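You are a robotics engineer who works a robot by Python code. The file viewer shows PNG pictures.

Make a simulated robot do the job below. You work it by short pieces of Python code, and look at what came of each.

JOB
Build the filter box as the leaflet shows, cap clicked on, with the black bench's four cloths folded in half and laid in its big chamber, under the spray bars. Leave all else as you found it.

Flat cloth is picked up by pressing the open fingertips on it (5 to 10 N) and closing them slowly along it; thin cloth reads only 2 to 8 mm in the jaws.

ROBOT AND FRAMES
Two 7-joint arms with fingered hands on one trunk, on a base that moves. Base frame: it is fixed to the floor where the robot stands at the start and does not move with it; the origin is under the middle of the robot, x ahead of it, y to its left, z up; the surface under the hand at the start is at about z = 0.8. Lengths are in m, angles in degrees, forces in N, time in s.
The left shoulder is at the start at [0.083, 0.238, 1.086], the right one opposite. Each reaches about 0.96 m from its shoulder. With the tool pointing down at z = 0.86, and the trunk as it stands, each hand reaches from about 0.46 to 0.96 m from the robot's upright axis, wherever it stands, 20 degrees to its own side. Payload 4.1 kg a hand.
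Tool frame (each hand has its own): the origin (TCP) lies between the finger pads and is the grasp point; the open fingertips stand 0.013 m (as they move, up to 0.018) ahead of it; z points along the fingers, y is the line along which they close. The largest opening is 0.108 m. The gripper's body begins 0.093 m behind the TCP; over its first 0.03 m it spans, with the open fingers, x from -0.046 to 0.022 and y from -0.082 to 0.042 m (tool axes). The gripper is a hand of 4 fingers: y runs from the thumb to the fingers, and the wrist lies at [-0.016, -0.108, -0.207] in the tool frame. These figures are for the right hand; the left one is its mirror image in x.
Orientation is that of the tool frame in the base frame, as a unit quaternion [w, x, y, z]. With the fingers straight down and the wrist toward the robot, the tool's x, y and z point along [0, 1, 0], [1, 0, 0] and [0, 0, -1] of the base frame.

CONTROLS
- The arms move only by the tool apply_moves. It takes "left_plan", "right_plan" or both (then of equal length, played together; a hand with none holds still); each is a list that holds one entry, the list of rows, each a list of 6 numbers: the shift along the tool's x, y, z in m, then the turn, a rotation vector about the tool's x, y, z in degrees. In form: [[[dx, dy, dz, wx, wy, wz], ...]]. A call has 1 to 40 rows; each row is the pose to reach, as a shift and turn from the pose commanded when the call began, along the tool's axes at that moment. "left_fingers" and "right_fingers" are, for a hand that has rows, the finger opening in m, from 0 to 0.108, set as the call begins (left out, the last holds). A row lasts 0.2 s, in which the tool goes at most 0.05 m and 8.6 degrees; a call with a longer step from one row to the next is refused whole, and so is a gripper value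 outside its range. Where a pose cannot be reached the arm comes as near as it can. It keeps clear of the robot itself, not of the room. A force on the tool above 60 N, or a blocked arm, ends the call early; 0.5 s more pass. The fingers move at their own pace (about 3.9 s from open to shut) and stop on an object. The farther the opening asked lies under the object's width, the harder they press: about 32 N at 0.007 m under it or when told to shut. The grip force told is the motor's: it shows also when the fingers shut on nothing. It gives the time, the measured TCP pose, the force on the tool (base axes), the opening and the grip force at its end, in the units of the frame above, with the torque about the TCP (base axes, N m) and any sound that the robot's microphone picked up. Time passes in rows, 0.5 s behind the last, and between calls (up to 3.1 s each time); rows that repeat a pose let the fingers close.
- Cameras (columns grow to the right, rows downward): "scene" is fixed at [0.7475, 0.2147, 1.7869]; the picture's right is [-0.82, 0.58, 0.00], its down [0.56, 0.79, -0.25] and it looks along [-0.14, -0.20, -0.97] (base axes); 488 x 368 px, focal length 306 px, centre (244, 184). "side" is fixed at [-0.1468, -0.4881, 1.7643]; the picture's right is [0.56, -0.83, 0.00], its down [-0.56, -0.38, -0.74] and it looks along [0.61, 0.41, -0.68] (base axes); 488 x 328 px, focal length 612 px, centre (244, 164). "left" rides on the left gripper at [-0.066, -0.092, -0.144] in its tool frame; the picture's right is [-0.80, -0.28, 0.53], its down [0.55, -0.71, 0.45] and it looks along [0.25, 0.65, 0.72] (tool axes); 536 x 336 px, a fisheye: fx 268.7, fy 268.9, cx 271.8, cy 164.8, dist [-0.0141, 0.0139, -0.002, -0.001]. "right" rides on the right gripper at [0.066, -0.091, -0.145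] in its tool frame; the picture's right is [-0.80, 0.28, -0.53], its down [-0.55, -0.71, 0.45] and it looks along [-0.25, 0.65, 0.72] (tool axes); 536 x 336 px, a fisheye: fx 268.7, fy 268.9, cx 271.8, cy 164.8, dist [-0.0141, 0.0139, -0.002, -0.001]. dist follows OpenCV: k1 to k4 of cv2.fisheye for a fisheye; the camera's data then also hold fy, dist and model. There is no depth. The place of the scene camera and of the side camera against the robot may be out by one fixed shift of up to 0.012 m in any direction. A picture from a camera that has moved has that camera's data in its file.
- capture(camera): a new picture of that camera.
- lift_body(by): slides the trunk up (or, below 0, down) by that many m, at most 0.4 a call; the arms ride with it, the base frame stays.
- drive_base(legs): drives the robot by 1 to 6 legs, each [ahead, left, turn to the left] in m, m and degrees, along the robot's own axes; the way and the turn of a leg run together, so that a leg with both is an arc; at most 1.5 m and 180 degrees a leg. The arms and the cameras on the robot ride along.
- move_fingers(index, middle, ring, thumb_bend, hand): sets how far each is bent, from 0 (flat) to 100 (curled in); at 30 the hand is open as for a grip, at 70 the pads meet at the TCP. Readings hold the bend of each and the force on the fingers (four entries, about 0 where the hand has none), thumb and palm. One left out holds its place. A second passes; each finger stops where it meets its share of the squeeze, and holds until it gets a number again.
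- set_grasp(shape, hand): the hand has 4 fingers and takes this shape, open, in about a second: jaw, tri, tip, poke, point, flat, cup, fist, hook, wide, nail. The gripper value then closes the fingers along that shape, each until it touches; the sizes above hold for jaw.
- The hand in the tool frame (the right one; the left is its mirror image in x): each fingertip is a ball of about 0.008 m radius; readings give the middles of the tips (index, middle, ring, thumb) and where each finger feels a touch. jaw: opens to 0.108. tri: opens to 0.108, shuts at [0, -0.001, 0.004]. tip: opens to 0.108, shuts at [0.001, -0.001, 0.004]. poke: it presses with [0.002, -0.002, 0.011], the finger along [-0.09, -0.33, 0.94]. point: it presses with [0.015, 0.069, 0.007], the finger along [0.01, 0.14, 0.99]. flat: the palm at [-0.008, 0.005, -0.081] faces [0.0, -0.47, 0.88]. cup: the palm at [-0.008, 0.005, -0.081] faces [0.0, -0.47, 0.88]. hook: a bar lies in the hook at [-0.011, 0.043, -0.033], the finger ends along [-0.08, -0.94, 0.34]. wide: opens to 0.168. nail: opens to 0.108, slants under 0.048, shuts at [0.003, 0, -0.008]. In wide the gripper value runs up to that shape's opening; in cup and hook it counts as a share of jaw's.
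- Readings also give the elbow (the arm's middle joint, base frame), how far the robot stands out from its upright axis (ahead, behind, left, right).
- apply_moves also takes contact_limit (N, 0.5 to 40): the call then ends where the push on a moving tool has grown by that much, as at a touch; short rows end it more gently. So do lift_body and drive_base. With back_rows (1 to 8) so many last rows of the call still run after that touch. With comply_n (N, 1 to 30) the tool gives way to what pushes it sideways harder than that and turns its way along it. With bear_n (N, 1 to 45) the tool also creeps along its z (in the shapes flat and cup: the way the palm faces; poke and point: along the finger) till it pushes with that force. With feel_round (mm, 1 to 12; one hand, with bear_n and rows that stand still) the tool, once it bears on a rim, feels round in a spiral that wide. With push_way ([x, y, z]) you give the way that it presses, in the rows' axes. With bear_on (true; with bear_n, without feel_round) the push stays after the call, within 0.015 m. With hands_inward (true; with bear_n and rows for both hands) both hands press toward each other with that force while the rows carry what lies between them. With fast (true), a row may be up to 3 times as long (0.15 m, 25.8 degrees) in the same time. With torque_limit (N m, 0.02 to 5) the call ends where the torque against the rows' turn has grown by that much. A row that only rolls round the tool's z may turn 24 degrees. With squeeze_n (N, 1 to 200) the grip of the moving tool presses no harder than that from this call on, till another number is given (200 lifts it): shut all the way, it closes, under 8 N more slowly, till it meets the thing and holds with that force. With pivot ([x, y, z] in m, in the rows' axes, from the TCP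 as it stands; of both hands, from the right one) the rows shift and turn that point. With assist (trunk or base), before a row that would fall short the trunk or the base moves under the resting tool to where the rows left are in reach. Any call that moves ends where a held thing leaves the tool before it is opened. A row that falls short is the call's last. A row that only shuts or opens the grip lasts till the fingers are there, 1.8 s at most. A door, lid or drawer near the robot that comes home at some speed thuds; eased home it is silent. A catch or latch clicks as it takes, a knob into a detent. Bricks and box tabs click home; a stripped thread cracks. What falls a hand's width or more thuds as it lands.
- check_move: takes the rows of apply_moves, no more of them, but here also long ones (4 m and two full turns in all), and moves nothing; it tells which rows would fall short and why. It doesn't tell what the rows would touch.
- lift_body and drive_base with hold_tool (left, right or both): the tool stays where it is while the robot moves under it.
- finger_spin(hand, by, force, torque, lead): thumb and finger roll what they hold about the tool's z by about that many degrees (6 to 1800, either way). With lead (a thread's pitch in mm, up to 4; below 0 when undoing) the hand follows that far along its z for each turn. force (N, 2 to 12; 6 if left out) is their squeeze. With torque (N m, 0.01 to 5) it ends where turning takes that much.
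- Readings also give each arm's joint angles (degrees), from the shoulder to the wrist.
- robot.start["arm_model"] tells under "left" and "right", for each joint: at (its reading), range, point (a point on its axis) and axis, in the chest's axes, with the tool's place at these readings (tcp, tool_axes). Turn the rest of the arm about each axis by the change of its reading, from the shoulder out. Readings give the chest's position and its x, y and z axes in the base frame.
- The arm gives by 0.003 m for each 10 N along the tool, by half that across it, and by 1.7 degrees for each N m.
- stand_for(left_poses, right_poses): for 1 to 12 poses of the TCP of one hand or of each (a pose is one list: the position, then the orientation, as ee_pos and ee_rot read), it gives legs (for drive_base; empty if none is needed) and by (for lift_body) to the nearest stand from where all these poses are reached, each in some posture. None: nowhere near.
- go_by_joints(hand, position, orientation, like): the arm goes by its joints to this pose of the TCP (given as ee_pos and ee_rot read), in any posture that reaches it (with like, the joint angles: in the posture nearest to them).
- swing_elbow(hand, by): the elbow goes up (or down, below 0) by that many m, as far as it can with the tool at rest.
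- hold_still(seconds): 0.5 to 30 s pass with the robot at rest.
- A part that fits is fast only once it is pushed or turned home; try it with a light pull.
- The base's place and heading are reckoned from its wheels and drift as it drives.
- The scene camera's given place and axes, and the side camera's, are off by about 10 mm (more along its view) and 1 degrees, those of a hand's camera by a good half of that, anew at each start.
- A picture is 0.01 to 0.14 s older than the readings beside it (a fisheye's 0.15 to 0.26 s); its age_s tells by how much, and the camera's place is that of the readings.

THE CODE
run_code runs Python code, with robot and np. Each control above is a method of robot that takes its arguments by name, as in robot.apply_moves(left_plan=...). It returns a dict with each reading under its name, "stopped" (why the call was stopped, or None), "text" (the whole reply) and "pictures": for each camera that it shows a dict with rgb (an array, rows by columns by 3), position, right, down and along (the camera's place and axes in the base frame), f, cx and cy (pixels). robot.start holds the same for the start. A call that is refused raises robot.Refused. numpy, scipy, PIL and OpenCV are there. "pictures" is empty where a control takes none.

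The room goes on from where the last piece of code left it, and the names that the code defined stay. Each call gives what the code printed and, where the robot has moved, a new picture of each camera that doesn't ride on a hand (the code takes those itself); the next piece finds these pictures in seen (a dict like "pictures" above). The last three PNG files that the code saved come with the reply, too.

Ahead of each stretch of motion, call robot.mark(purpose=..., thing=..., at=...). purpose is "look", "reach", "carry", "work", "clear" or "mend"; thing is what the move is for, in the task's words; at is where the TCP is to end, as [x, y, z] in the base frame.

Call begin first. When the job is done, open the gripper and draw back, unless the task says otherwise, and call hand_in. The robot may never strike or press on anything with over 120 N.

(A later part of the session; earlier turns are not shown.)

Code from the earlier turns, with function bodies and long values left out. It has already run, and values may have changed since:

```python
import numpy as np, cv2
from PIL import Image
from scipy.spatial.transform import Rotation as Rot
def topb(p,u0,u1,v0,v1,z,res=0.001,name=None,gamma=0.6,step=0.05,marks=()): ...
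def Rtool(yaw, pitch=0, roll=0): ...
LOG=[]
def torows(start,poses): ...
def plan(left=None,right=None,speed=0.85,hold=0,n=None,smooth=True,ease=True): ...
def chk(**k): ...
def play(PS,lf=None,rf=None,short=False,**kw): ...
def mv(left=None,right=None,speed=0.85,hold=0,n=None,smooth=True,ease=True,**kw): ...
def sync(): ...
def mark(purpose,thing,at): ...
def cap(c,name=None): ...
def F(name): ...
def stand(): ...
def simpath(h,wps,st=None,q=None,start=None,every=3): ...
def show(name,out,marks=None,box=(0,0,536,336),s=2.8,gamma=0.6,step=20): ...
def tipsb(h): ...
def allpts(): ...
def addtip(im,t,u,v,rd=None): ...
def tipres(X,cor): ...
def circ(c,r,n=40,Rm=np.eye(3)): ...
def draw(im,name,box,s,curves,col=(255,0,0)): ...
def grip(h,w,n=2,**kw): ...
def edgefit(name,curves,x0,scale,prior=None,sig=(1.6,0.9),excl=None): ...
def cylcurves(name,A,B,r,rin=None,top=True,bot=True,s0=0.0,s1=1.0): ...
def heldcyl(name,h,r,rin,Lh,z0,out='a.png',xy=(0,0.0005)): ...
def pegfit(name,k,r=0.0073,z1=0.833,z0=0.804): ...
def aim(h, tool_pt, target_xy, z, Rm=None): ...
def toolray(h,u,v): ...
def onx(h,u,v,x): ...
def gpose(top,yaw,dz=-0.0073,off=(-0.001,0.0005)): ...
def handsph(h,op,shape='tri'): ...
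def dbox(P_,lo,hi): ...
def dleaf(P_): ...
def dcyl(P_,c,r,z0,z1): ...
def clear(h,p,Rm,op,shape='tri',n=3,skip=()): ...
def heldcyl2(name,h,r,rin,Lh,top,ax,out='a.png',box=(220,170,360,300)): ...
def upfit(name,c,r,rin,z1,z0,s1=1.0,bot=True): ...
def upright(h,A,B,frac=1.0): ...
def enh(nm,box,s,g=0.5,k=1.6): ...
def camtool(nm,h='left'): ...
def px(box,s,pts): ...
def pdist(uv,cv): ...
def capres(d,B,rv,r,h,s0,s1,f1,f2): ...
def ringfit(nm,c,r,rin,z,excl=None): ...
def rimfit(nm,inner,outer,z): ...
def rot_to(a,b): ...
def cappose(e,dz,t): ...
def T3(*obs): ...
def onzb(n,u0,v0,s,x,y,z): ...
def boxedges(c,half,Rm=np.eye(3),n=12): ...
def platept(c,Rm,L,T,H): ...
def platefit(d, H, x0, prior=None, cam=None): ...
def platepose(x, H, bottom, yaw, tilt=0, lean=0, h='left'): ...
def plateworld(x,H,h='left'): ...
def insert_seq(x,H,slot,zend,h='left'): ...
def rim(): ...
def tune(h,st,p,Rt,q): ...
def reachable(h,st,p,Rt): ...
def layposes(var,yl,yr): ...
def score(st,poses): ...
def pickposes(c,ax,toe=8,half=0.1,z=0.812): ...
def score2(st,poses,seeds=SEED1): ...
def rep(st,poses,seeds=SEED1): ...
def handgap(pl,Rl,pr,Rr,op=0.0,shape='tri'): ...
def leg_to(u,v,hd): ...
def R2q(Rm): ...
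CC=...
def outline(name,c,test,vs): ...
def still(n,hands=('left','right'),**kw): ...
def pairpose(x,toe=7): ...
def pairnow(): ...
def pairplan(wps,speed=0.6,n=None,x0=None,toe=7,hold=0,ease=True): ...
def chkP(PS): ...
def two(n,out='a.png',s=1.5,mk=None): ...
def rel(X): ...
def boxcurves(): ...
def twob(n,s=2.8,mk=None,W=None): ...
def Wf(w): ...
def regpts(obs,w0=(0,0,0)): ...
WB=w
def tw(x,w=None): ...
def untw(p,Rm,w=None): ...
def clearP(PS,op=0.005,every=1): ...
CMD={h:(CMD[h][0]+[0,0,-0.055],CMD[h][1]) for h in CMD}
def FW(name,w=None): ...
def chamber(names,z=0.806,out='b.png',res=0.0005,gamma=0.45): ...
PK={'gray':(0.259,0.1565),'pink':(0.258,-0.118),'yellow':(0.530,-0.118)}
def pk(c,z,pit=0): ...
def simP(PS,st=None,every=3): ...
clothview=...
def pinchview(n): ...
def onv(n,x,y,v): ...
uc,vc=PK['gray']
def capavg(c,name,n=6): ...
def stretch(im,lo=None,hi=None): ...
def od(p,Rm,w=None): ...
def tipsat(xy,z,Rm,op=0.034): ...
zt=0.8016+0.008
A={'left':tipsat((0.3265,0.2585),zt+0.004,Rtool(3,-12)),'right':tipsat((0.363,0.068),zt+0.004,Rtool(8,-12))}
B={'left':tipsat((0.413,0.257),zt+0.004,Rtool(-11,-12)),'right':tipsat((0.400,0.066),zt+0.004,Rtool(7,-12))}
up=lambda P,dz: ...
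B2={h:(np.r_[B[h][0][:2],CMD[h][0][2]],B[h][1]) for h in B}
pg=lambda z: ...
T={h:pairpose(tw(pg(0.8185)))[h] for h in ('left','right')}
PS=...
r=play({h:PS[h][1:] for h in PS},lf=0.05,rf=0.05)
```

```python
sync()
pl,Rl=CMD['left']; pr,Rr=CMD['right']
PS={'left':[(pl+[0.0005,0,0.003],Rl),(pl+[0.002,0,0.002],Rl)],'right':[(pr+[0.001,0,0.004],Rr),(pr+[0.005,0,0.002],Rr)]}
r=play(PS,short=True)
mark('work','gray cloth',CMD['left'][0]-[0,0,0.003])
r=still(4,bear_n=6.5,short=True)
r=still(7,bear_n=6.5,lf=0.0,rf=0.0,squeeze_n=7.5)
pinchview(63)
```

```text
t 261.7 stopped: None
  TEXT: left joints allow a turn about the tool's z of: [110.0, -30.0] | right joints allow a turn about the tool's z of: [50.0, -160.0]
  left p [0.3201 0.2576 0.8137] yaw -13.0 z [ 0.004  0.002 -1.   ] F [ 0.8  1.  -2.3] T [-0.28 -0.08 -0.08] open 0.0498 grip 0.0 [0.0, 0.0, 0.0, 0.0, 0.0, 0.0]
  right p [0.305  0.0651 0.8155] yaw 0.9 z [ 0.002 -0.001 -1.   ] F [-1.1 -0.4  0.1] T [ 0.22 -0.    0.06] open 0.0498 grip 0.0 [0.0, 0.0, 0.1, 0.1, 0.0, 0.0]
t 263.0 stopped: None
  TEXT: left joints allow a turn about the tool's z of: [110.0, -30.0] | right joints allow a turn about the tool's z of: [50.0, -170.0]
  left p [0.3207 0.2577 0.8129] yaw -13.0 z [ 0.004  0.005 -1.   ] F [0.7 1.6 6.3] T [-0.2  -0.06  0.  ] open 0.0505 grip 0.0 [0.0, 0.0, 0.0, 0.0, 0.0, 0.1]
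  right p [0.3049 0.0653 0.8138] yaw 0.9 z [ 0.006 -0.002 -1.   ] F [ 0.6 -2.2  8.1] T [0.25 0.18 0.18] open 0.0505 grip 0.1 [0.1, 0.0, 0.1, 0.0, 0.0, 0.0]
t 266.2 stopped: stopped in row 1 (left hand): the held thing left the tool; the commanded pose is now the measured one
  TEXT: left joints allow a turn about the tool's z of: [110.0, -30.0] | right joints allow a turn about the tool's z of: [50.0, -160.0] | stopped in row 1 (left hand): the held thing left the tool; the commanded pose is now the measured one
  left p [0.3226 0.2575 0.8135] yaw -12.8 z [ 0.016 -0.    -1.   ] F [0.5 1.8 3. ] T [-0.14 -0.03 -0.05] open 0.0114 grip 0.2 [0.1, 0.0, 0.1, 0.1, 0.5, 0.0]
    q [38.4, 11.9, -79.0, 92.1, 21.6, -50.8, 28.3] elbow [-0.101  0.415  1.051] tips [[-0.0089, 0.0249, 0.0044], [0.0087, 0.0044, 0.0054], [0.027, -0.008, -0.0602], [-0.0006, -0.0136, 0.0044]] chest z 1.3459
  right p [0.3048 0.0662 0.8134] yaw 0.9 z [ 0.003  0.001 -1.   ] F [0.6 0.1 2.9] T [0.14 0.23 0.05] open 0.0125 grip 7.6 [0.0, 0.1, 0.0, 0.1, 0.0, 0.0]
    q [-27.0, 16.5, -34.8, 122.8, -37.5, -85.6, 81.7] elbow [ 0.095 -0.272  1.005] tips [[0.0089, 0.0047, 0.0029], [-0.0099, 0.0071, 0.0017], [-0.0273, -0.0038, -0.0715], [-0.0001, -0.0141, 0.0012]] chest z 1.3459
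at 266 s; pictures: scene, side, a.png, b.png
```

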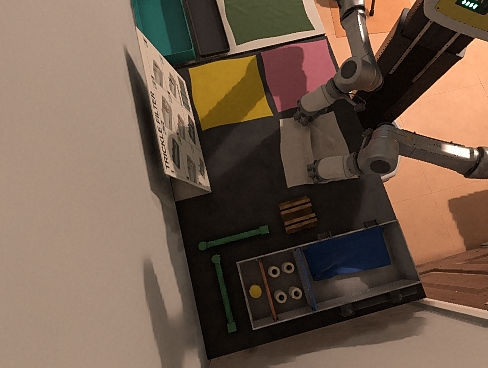

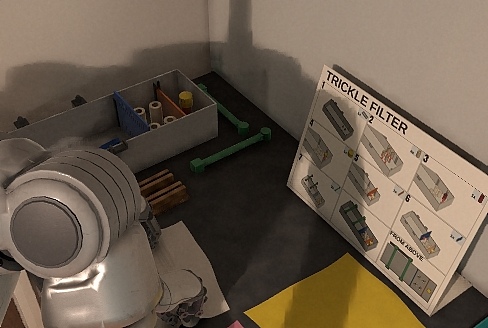

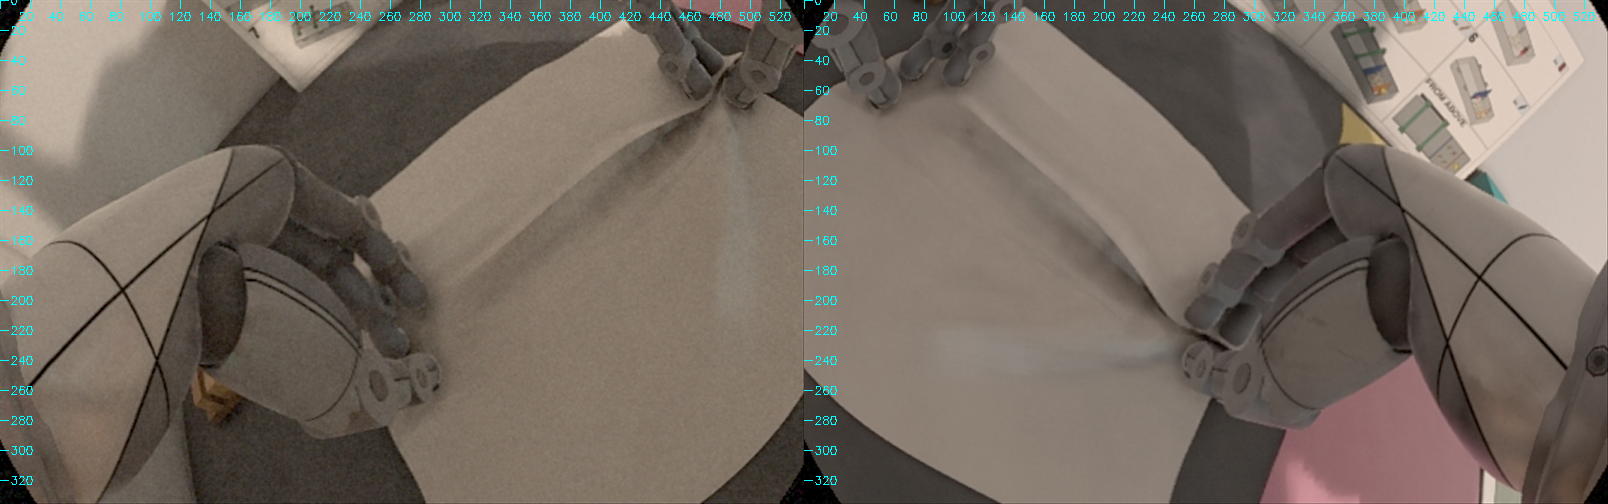

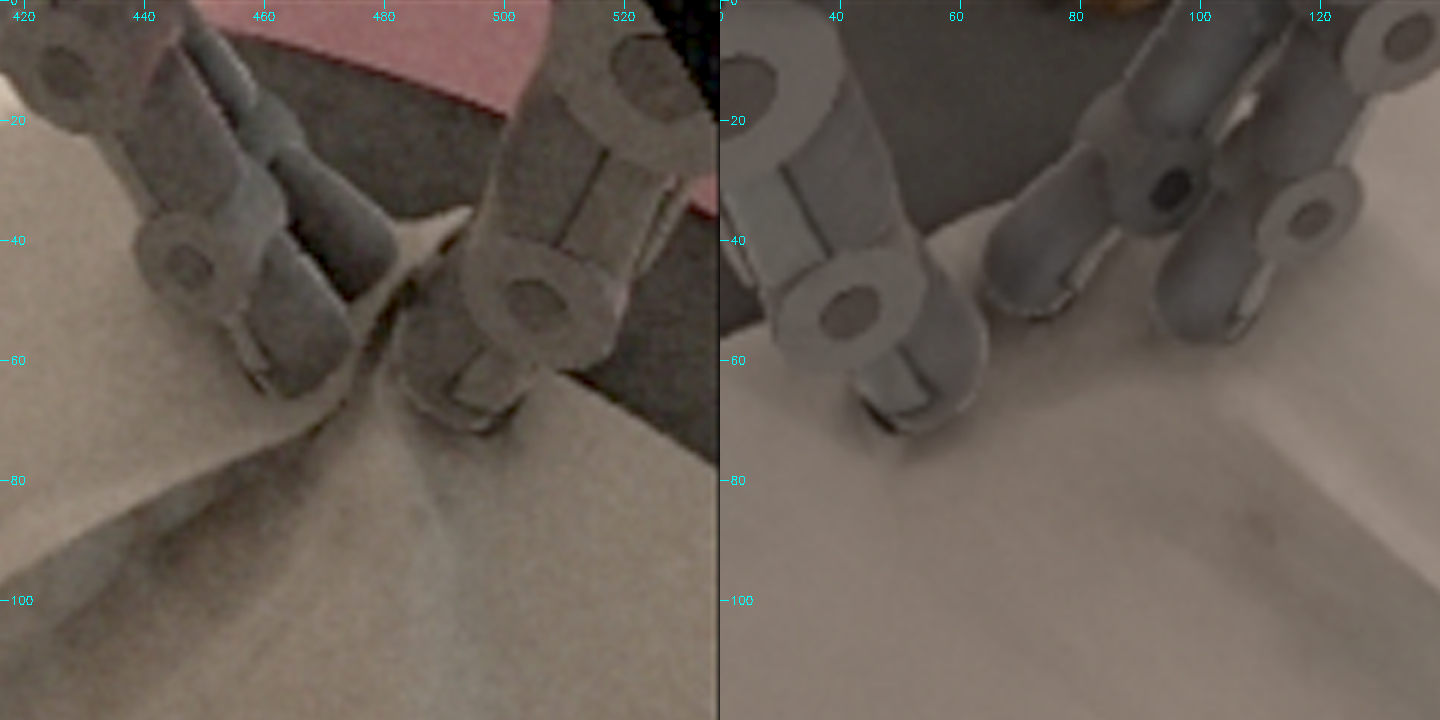

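```python
capavg('left','L63'); capavg('right','R63'); clothview(63,'gray','a.png'); cap('scene','S63'); topb(F('S63'),0.148,0.448,0.0175,0.3175,0.8016,0.0004,'c.png',gamma=0.6,step=0.025)
a=show('R63',None,box=(0,0,200,160),s=4.5,gamma=1); b=show('L63',None,box=(200,150,360,310),s=4.5,gamma=1); Image.fromarray(stretch(np.hstack([a,b]),40,135)).save('b.png')
print(LOG[-1])
```

```text
time_s: 266.2
left_ee_pos: [0.3928, 0.1268, 0.8135]
left_ee_rot: [0.006, 0.881, 0.473, 0.005]
left_ft_force: [1.1, 1.5, 3.0]
left_ft_torque: [-0.14, 0.02, -0.05]
left_opening: 0.0114
left_finger_force: 0.2
left_shape: tri
left_bend: [58.0, 70.0, 95.0, 67.0]
left_finger forces: [0.1, 0.0, 0.1, 0.1, 0.5, 0.0]
left_fingertips: [[-0.0089, 0.0249, 0.0044], [0.0087, 0.0044, 0.0054], [0.027, -0.008, -0.0602], [-0.0006, -0.0136, 0.0044]]
left_touch: [-, -, -, [-0.0048, -0.0173, 0.0137]]
left_joint angles: [38.4, 11.9, -79.0, 92.1, 21.6, -50.8, 28.3]
left_elbow: [0.052, 0.424, 1.051]
right_ee_pos: [0.3085, -0.0458, 0.8134]
right_ee_rot: [0.001, 0.818, 0.575, 0.001]
right_ft_force: [0.6, -0.1, 2.9]
right_ft_torque: [0.21, 0.17, 0.05]
right_opening: 0.0125
right_finger_force: 7.6
right_shape: tri
right_bend: [71.0, 71.0, 100.0, 63.0]
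right_finger forces: [0.0, 0.1, 0.0, 0.1, 0.0, 0.0]
right_fingertips: [[0.0089, 0.0047, 0.0029], [-0.0099, 0.0071, 0.0017], [-0.0273, -0.0038, -0.0715], [-0.0001, -0.0141, 0.0012]]
right_joint angles: [-27.0, 16.5, -34.8, 122.8, -37.5, -85.6, 81.7]
right_elbow: [-0.007, -0.288, 1.005]
left joints allow a turn about the tool's z of: [110.0, -30.0]
right joints allow a turn about the tool's z of: [50.0, -160.0]
trunk travel left (down, up): [-0.853, 0.087]
robot x, y, heading: [-0.0918, 0.0351, 30.5]
stands out: [0.52, 0.29, 0.33, 0.39]
chest position: [-0.0902, 0.0351, 1.3459]
chest axes: [[0.8601, 0.5102, -0.0018], [-0.5102, 0.8601, 0.0006], [0.0018, 0.0004, 1.0]]
stopped in row 1 (left hand): the held thing left the tool; the commanded pose is now the measured one
at 266 s; pictures: a.png, c.png, b.png
```

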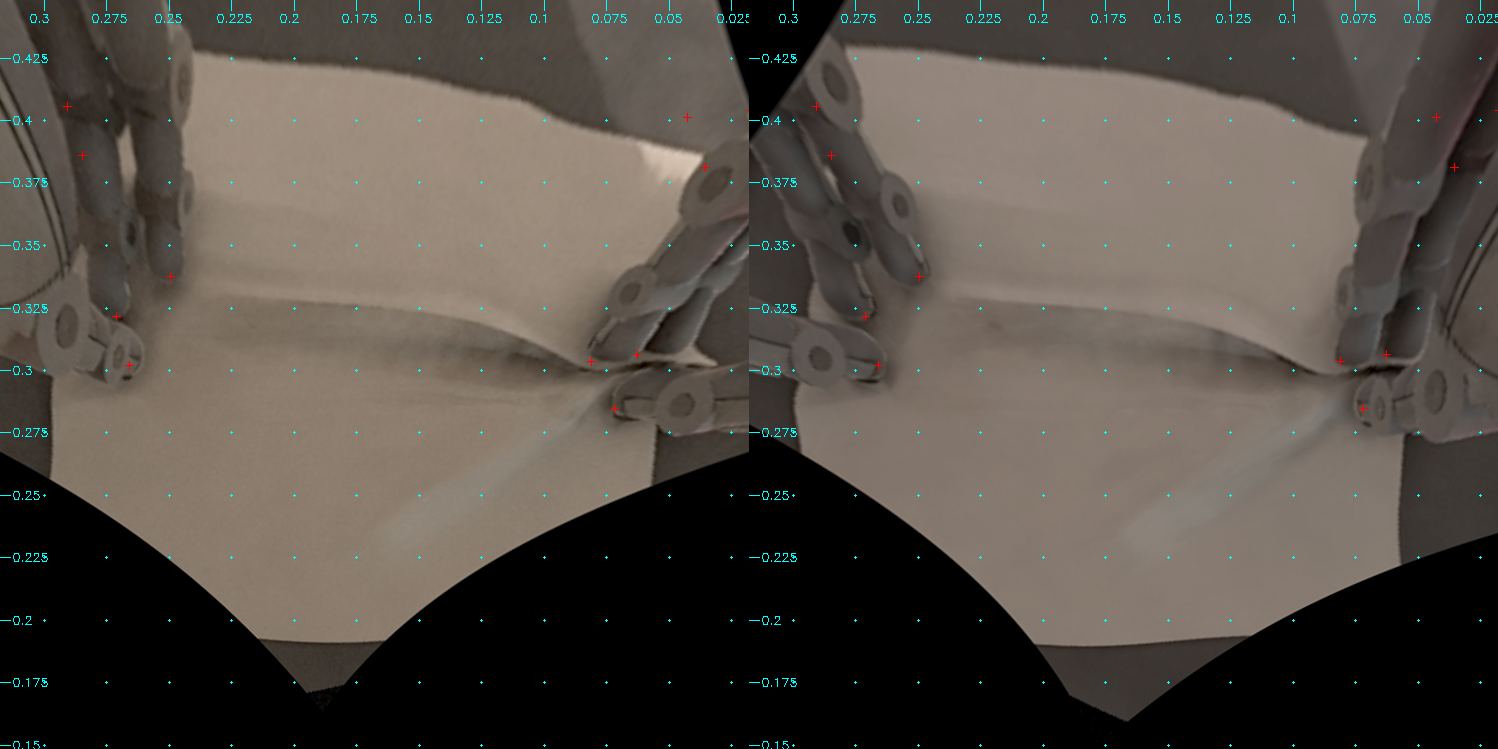

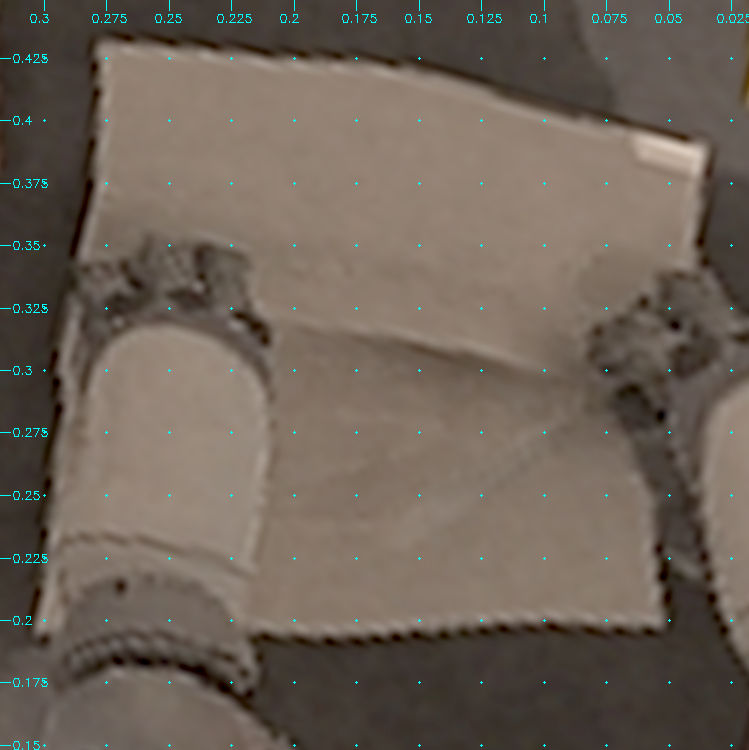

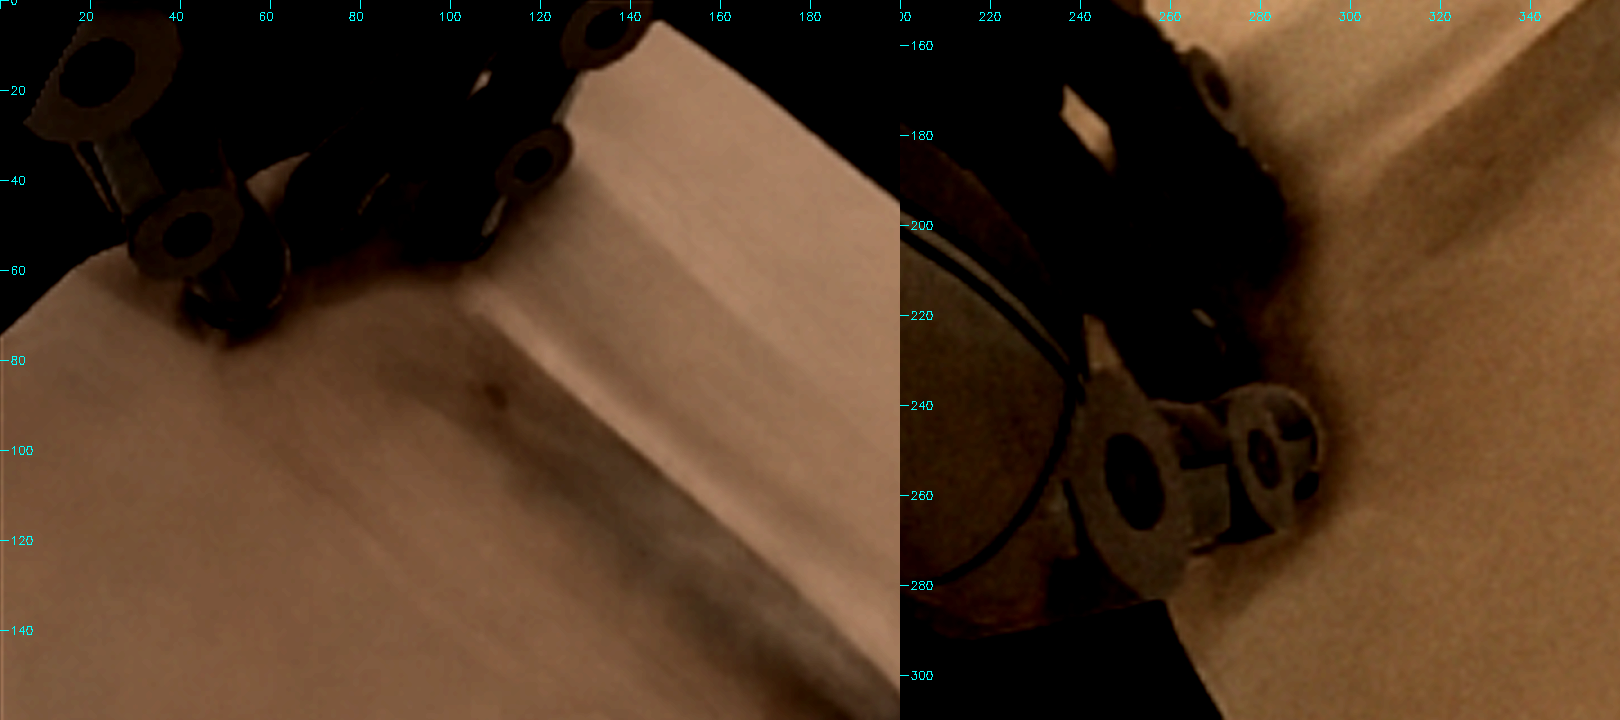

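```python
sync(); pl,Rl=CMD['left']; pr,Rr=CMD['right']
mark('mend','gray cloth',pl+[0,0,0.03])
PS={'left':[(pl+[0,0,d],Rl) for d in (0.008,0.018,0.027,0.03)],'right':[(pr+[0,0,d],Rr) for d in (0.004,0.012,0.022,0.028)]}
r=play(PS)
pinchview(64); clothview(64,'gray','c.png')
```

```text
t 267.6 stopped: None
  TEXT: left joints allow a turn about the tool's z of: [130.0, -30.0] | right joints allow a turn about the tool's z of: [50.0, -160.0]
  left p [0.3224 0.2578 0.8421] yaw -12.8 z [ 0.014 -0.002 -1.   ] F [ 1.5 -0.2 -1.3] T [ 0.09  0.05 -0.08] open 0.003 grip 0.0 [0.0, 0.0, 0.1, 0.1, 0.0, 0.0]
    q [39.9, 12.9, -77.9, 96.5, 23.0, -54.7, 29.1] elbow [-0.099  0.426  1.06 ] tips [[-0.0087, 0.0224, 0.0037], [0.0098, 0.0029, 0.0039], [0.0262, -0.0074, -0.0654], [-0.0016, -0.0024, 0.003]] chest z 1.3459
  right p [0.3044 0.0654 0.8406] yaw 0.9 z [ 0.003  0.001 -1.   ] F [ 1.6 -0.  -2.3] T [0.08 0.19 0.1 ] open 0.0034 grip 7.4 [0.2, 0.0, 0.1, 0.0, 0.0, 0.0]
    q [-26.9, 16.0, -34.7, 127.4, -37.7, -89.3, 78.5] elbow [ 0.093 -0.269  1.004] tips [[0.0091, 0.0038, 0.0035], [-0.0094, 0.0044, 0.0031], [-0.0273, -0.0038, -0.0715], [0.0003, -0.0139, 0.002]] chest z 1.3459
at 268 s; pictures: scene, side, a.png, b.png, c.png
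```

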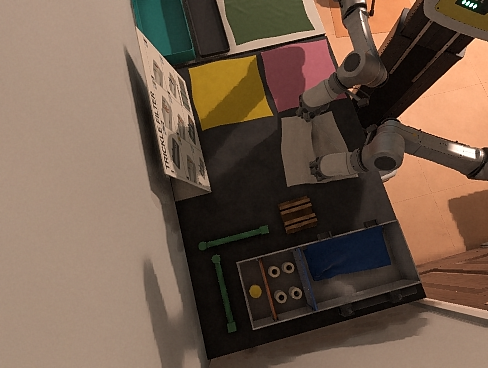

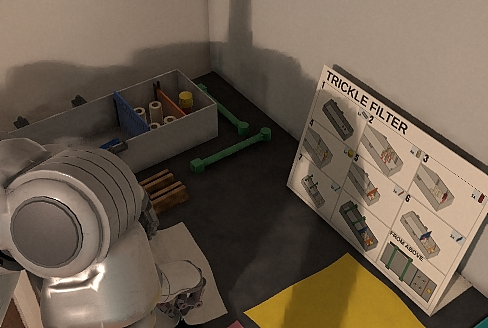

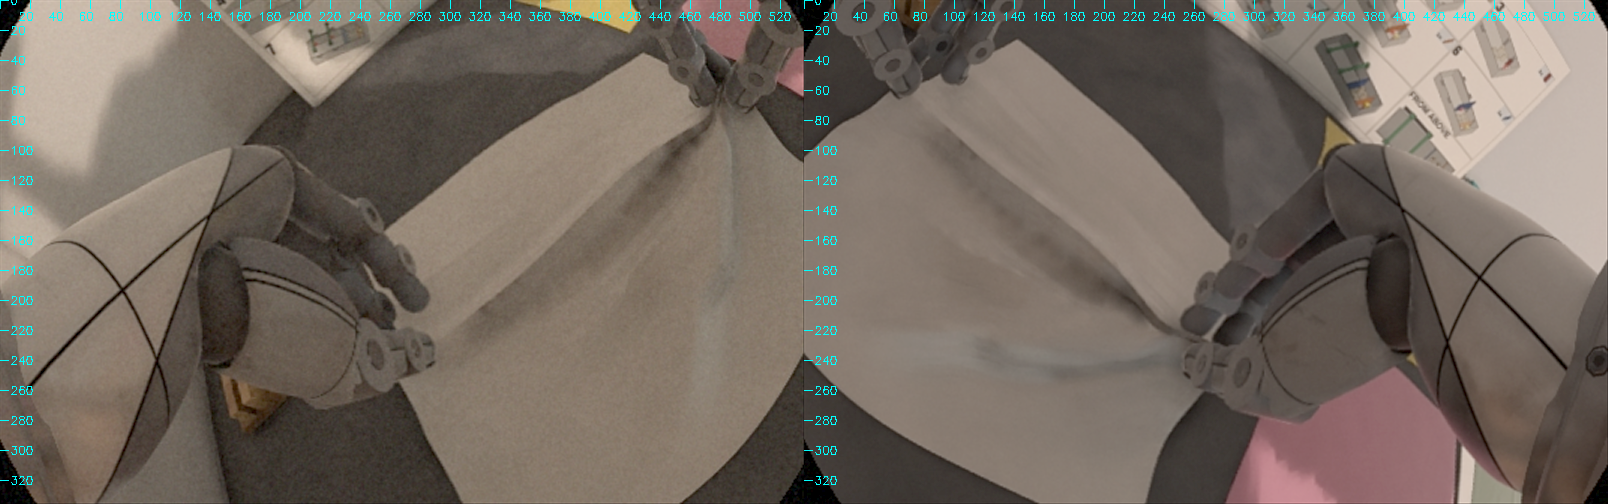

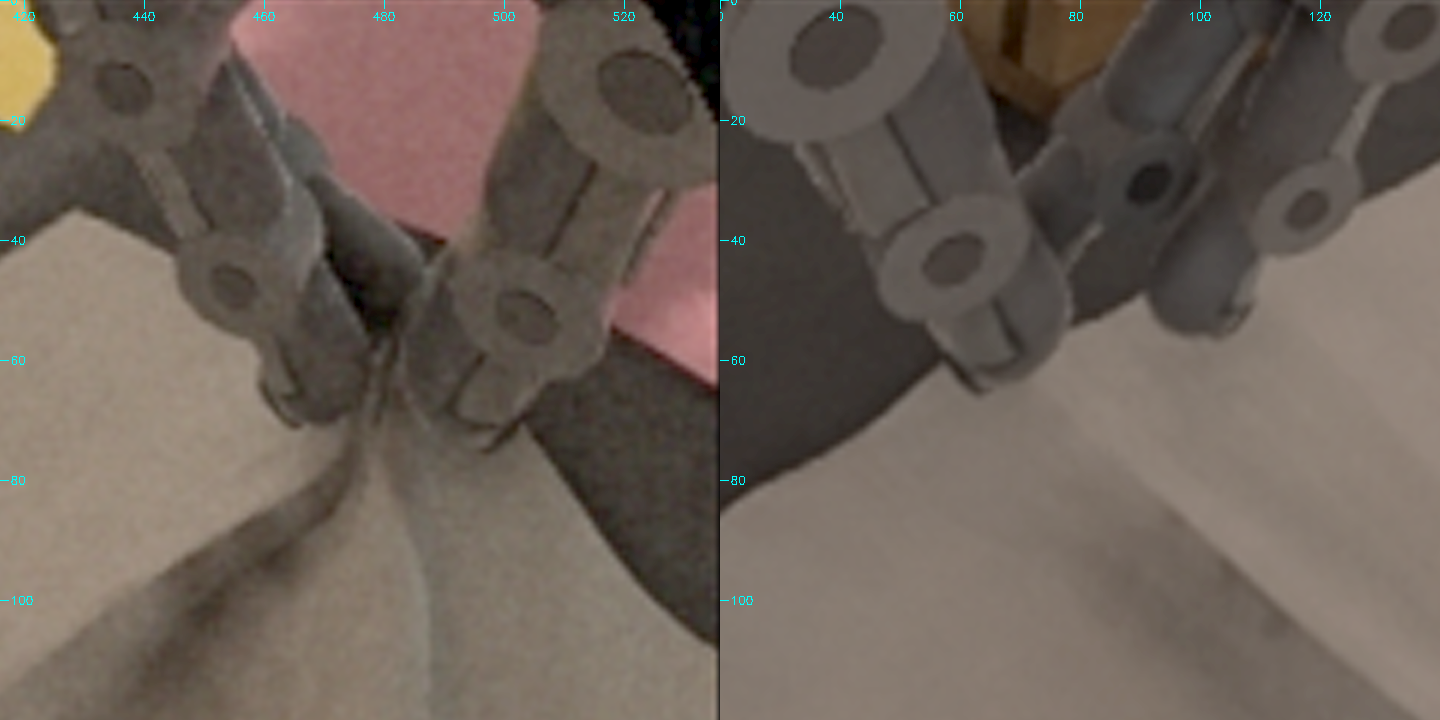

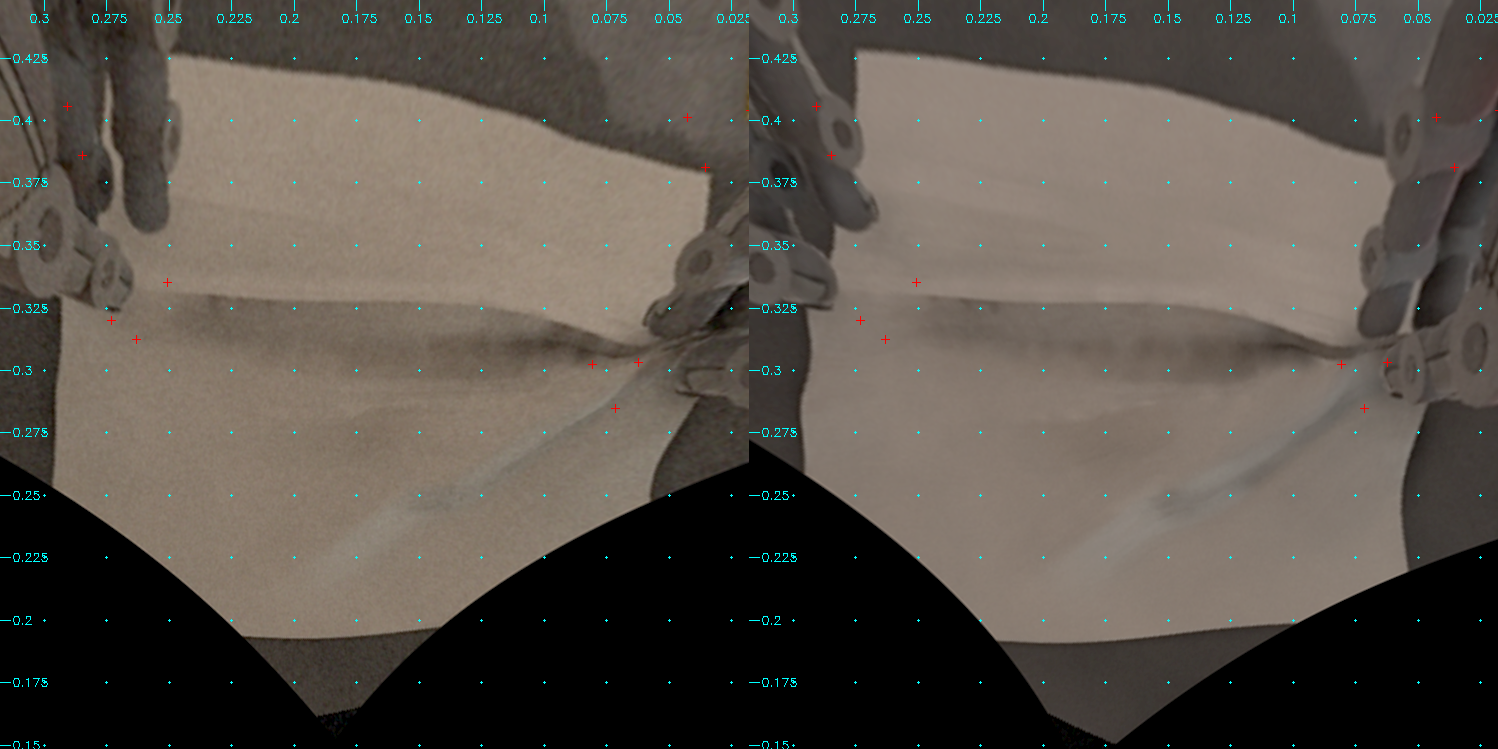

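```python
T=od((0.316,0.2635,0.817),Rtool(-9,0.8))
PS=plan(left=[T],n=3); PS={'left':[CMD['left']]+PS['left']}
r=play(PS,lf=0.058,squeeze_n=14)
r=still(4,('left',),bear_n=7)
r=still(2,('left',),bear_n=7,lf=0.014,squeeze_n=14)
pinchview(65); clothview(65,'gray','c.png')
```

```text
t 270.1 stopped: None
  TEXT: left joints allow a turn about the tool's z of: [120.0, -30.0]
  left p [0.3223 0.2571 0.8155] yaw -9.7 z [ 0.015 -0.004 -1.   ] F [ 1.2  0.2 -0.8] T [0.03 0.   0.02] open 0.0559 grip 0.0 [0.0, 0.0, 0.1, 0.0, 0.0, 0.0]
    q [36.8, 11.3, -77.8, 92.5, 19.0, -52.8, 30.8] elbow [-0.105  0.407  1.045] tips [[-0.0092, 0.036, 0.0042], [0.0089, 0.0367, 0.0038], [0.0266, -0.0082, -0.0595], [0.004, -0.0369, 0.0029]] chest z 1.3459
t 271.6 stopped: None
  TEXT: left joints allow a turn about the tool's z of: [110.0, -30.0]
  left p [0.3227 0.2575 0.8129] yaw -9.8 z [ 0.012 -0.002 -1.   ] F [-0.1  2.   8. ] T [0.09 0.08 0.01] open 0.0581 grip 0.0 [0.0, 0.0, 0.1, 0.0, 0.0, 0.1]
    q [36.9, 11.0, -77.9, 91.8, 19.1, -52.7, 30.5] elbow [-0.103  0.407  1.045] tips [[-0.0092, 0.036, 0.0042], [0.0097, 0.036, 0.0042], [0.0266, -0.0082, -0.0595], [0.004, -0.0369, 0.0029]] chest z 1.346
t 273.4 stopped: None
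  TEXT: left joints allow a turn about the tool's z of: [110.0, -30.0]
  left p [0.3236 0.2563 0.8119] yaw -9.8 z [ 0.019 -0.005 -1.   ] F [ 2.  -1.9  3.1] T [ 0.09 -0.29  0.01] open 0.0129 grip 10.5 [0.0, 0.0, 0.1, 0.0, 0.0, 0.0]
    q [36.6, 11.0, -77.9, 91.7, 18.8, -52.1, 30.6] elbow [-0.105  0.405  1.044] tips [[-0.0081, 0.0029, 0.0021], [0.01, 0.0069, 0.0024], [0.0273, -0.0067, -0.068], [-0.0012, -0.0124, 0.0001]] chest z 1.346
at 274 s; pictures: scene, side, a.png, b.png, c.png
```

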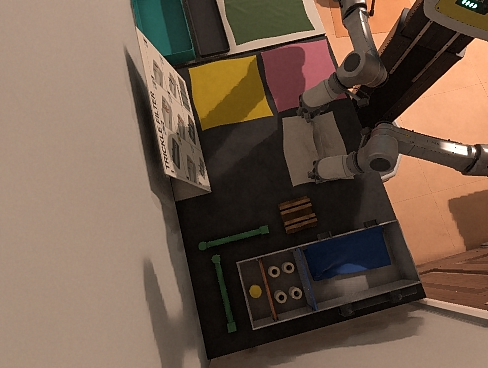

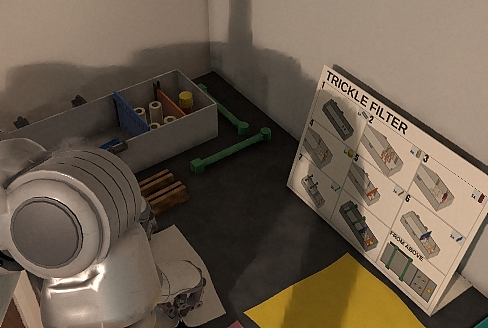

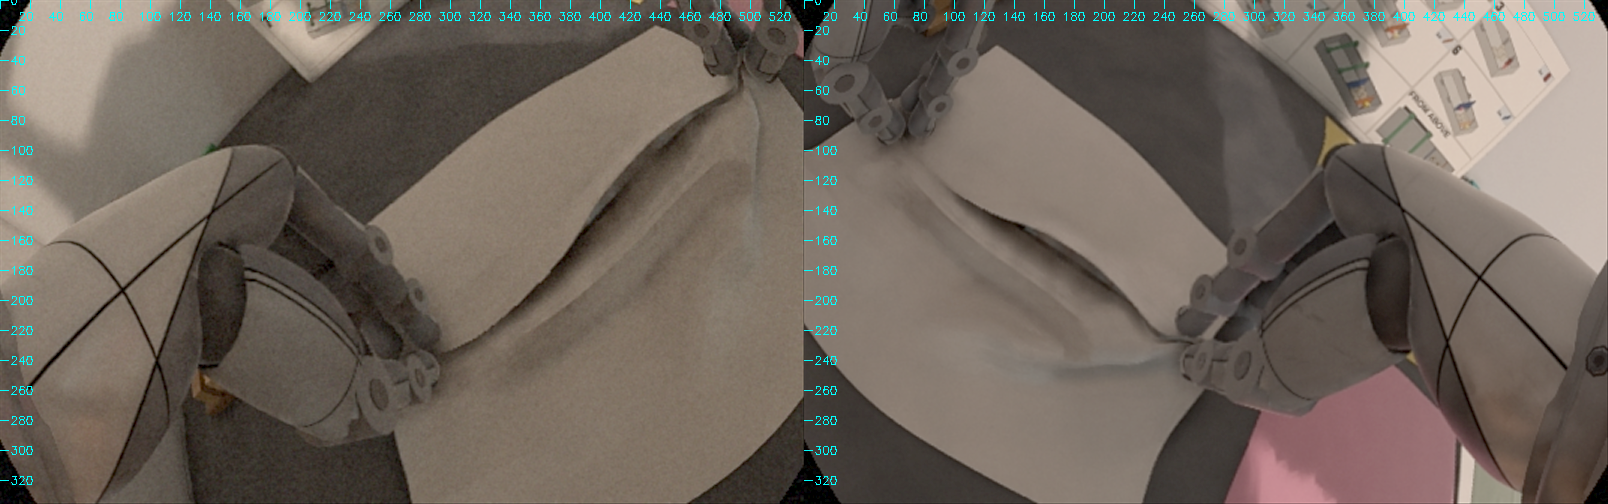

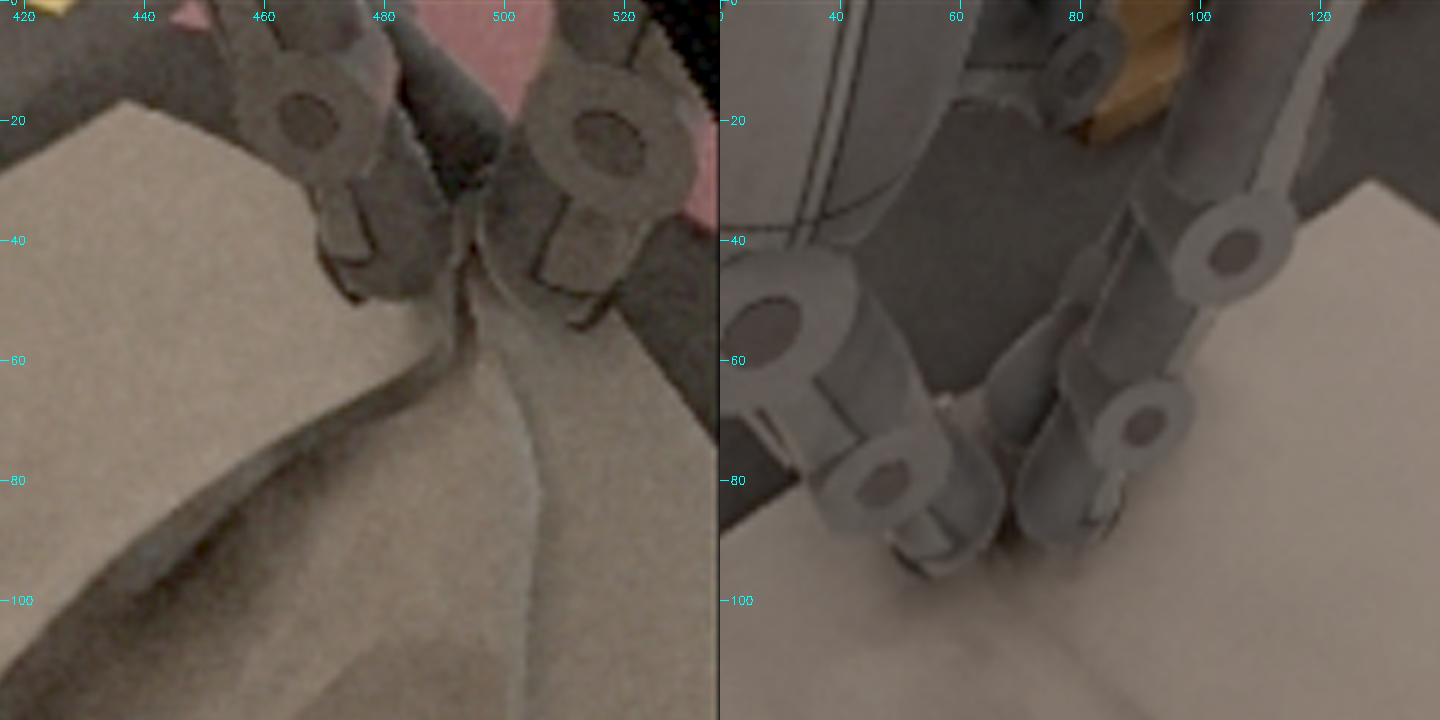

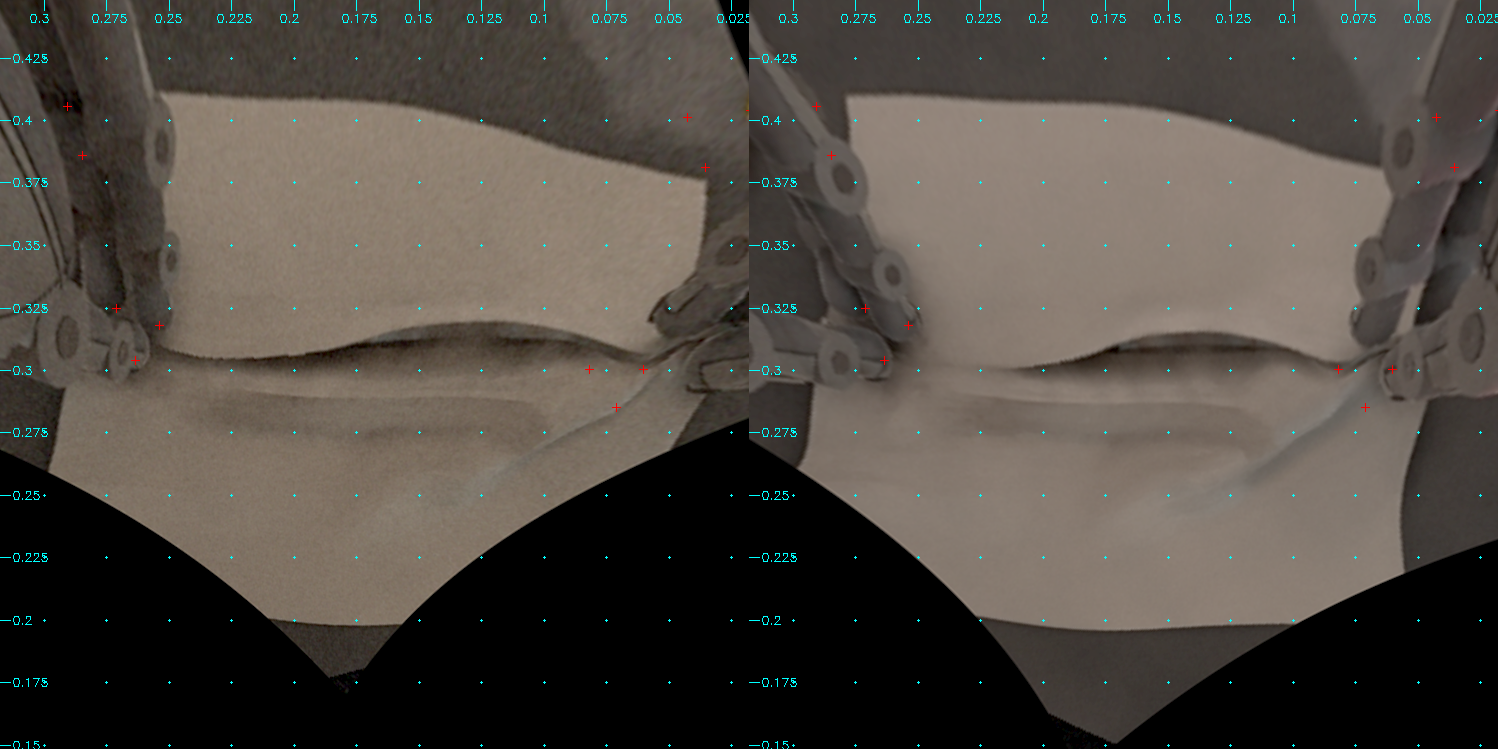

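```python
r=still(2,('left',),bear_n=5,lf=0.0,squeeze_n=7.5)
pl,Rl=CMD['left']
r=play({'left':[(pl+[0,0,d],Rl) for d in (0.004,0.01,0.018,0.026,0.031)]})
pinchview(66); clothview(66,'gray','c.png')
```

```text
t 275.0 stopped: None
  TEXT: left joints allow a turn about the tool's z of: [110.0, -30.0]
  left p [0.3247 0.2564 0.8128] yaw -10.0 z [ 0.02  -0.004 -1.   ] F [ 3.7 -1.   4.9] T [ 0.11 -0.33 -0.03] open 0.0019 grip 7.6 [0.0, 0.1, 0.0, 0.1, 0.0, 0.1]
    q [36.7, 11.0, -77.8, 91.7, 18.6, -52.0, 30.5] elbow [-0.104  0.405  1.044] tips [[-0.0093, -0.0025, 0.0028], [0.0089, 0.0022, 0.0025], [0.027, -0.0054, -0.0696], [-0.001, -0.0108, 0.0014]] chest z 1.346
t 276.1 stopped: stopped in row 4 (left hand): the held thing left the tool; the commanded pose is now the measured one
  TEXT: left joints allow a turn about the tool's z of: [120.0, -30.0] | stopped in row 4 (left hand): the held thing left the tool; the commanded pose is now the measured one
  left p [0.3231 0.2568 0.8321] yaw -9.7 z [ 0.017 -0.004 -1.   ] F [ 0.1 -0.4 -0.4] T [ 0.05 -0.23  0.02] open 0.0 grip 7.6 [0.1, 0.1, 0.0, 0.0, 0.0, 0.0]
    q [37.6, 11.7, -77.1, 95.0, 19.6, -55.0, 31.0] elbow [-0.103  0.412  1.048] tips [[-0.0087, -0.0016, 0.0032], [0.0088, -0.0004, 0.0019], [0.027, -0.0054, -0.0696], [-0.001, -0.0108, 0.0014]] chest z 1.3459
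at 276 s; pictures: scene, side, a.png, b.png, c.png
```

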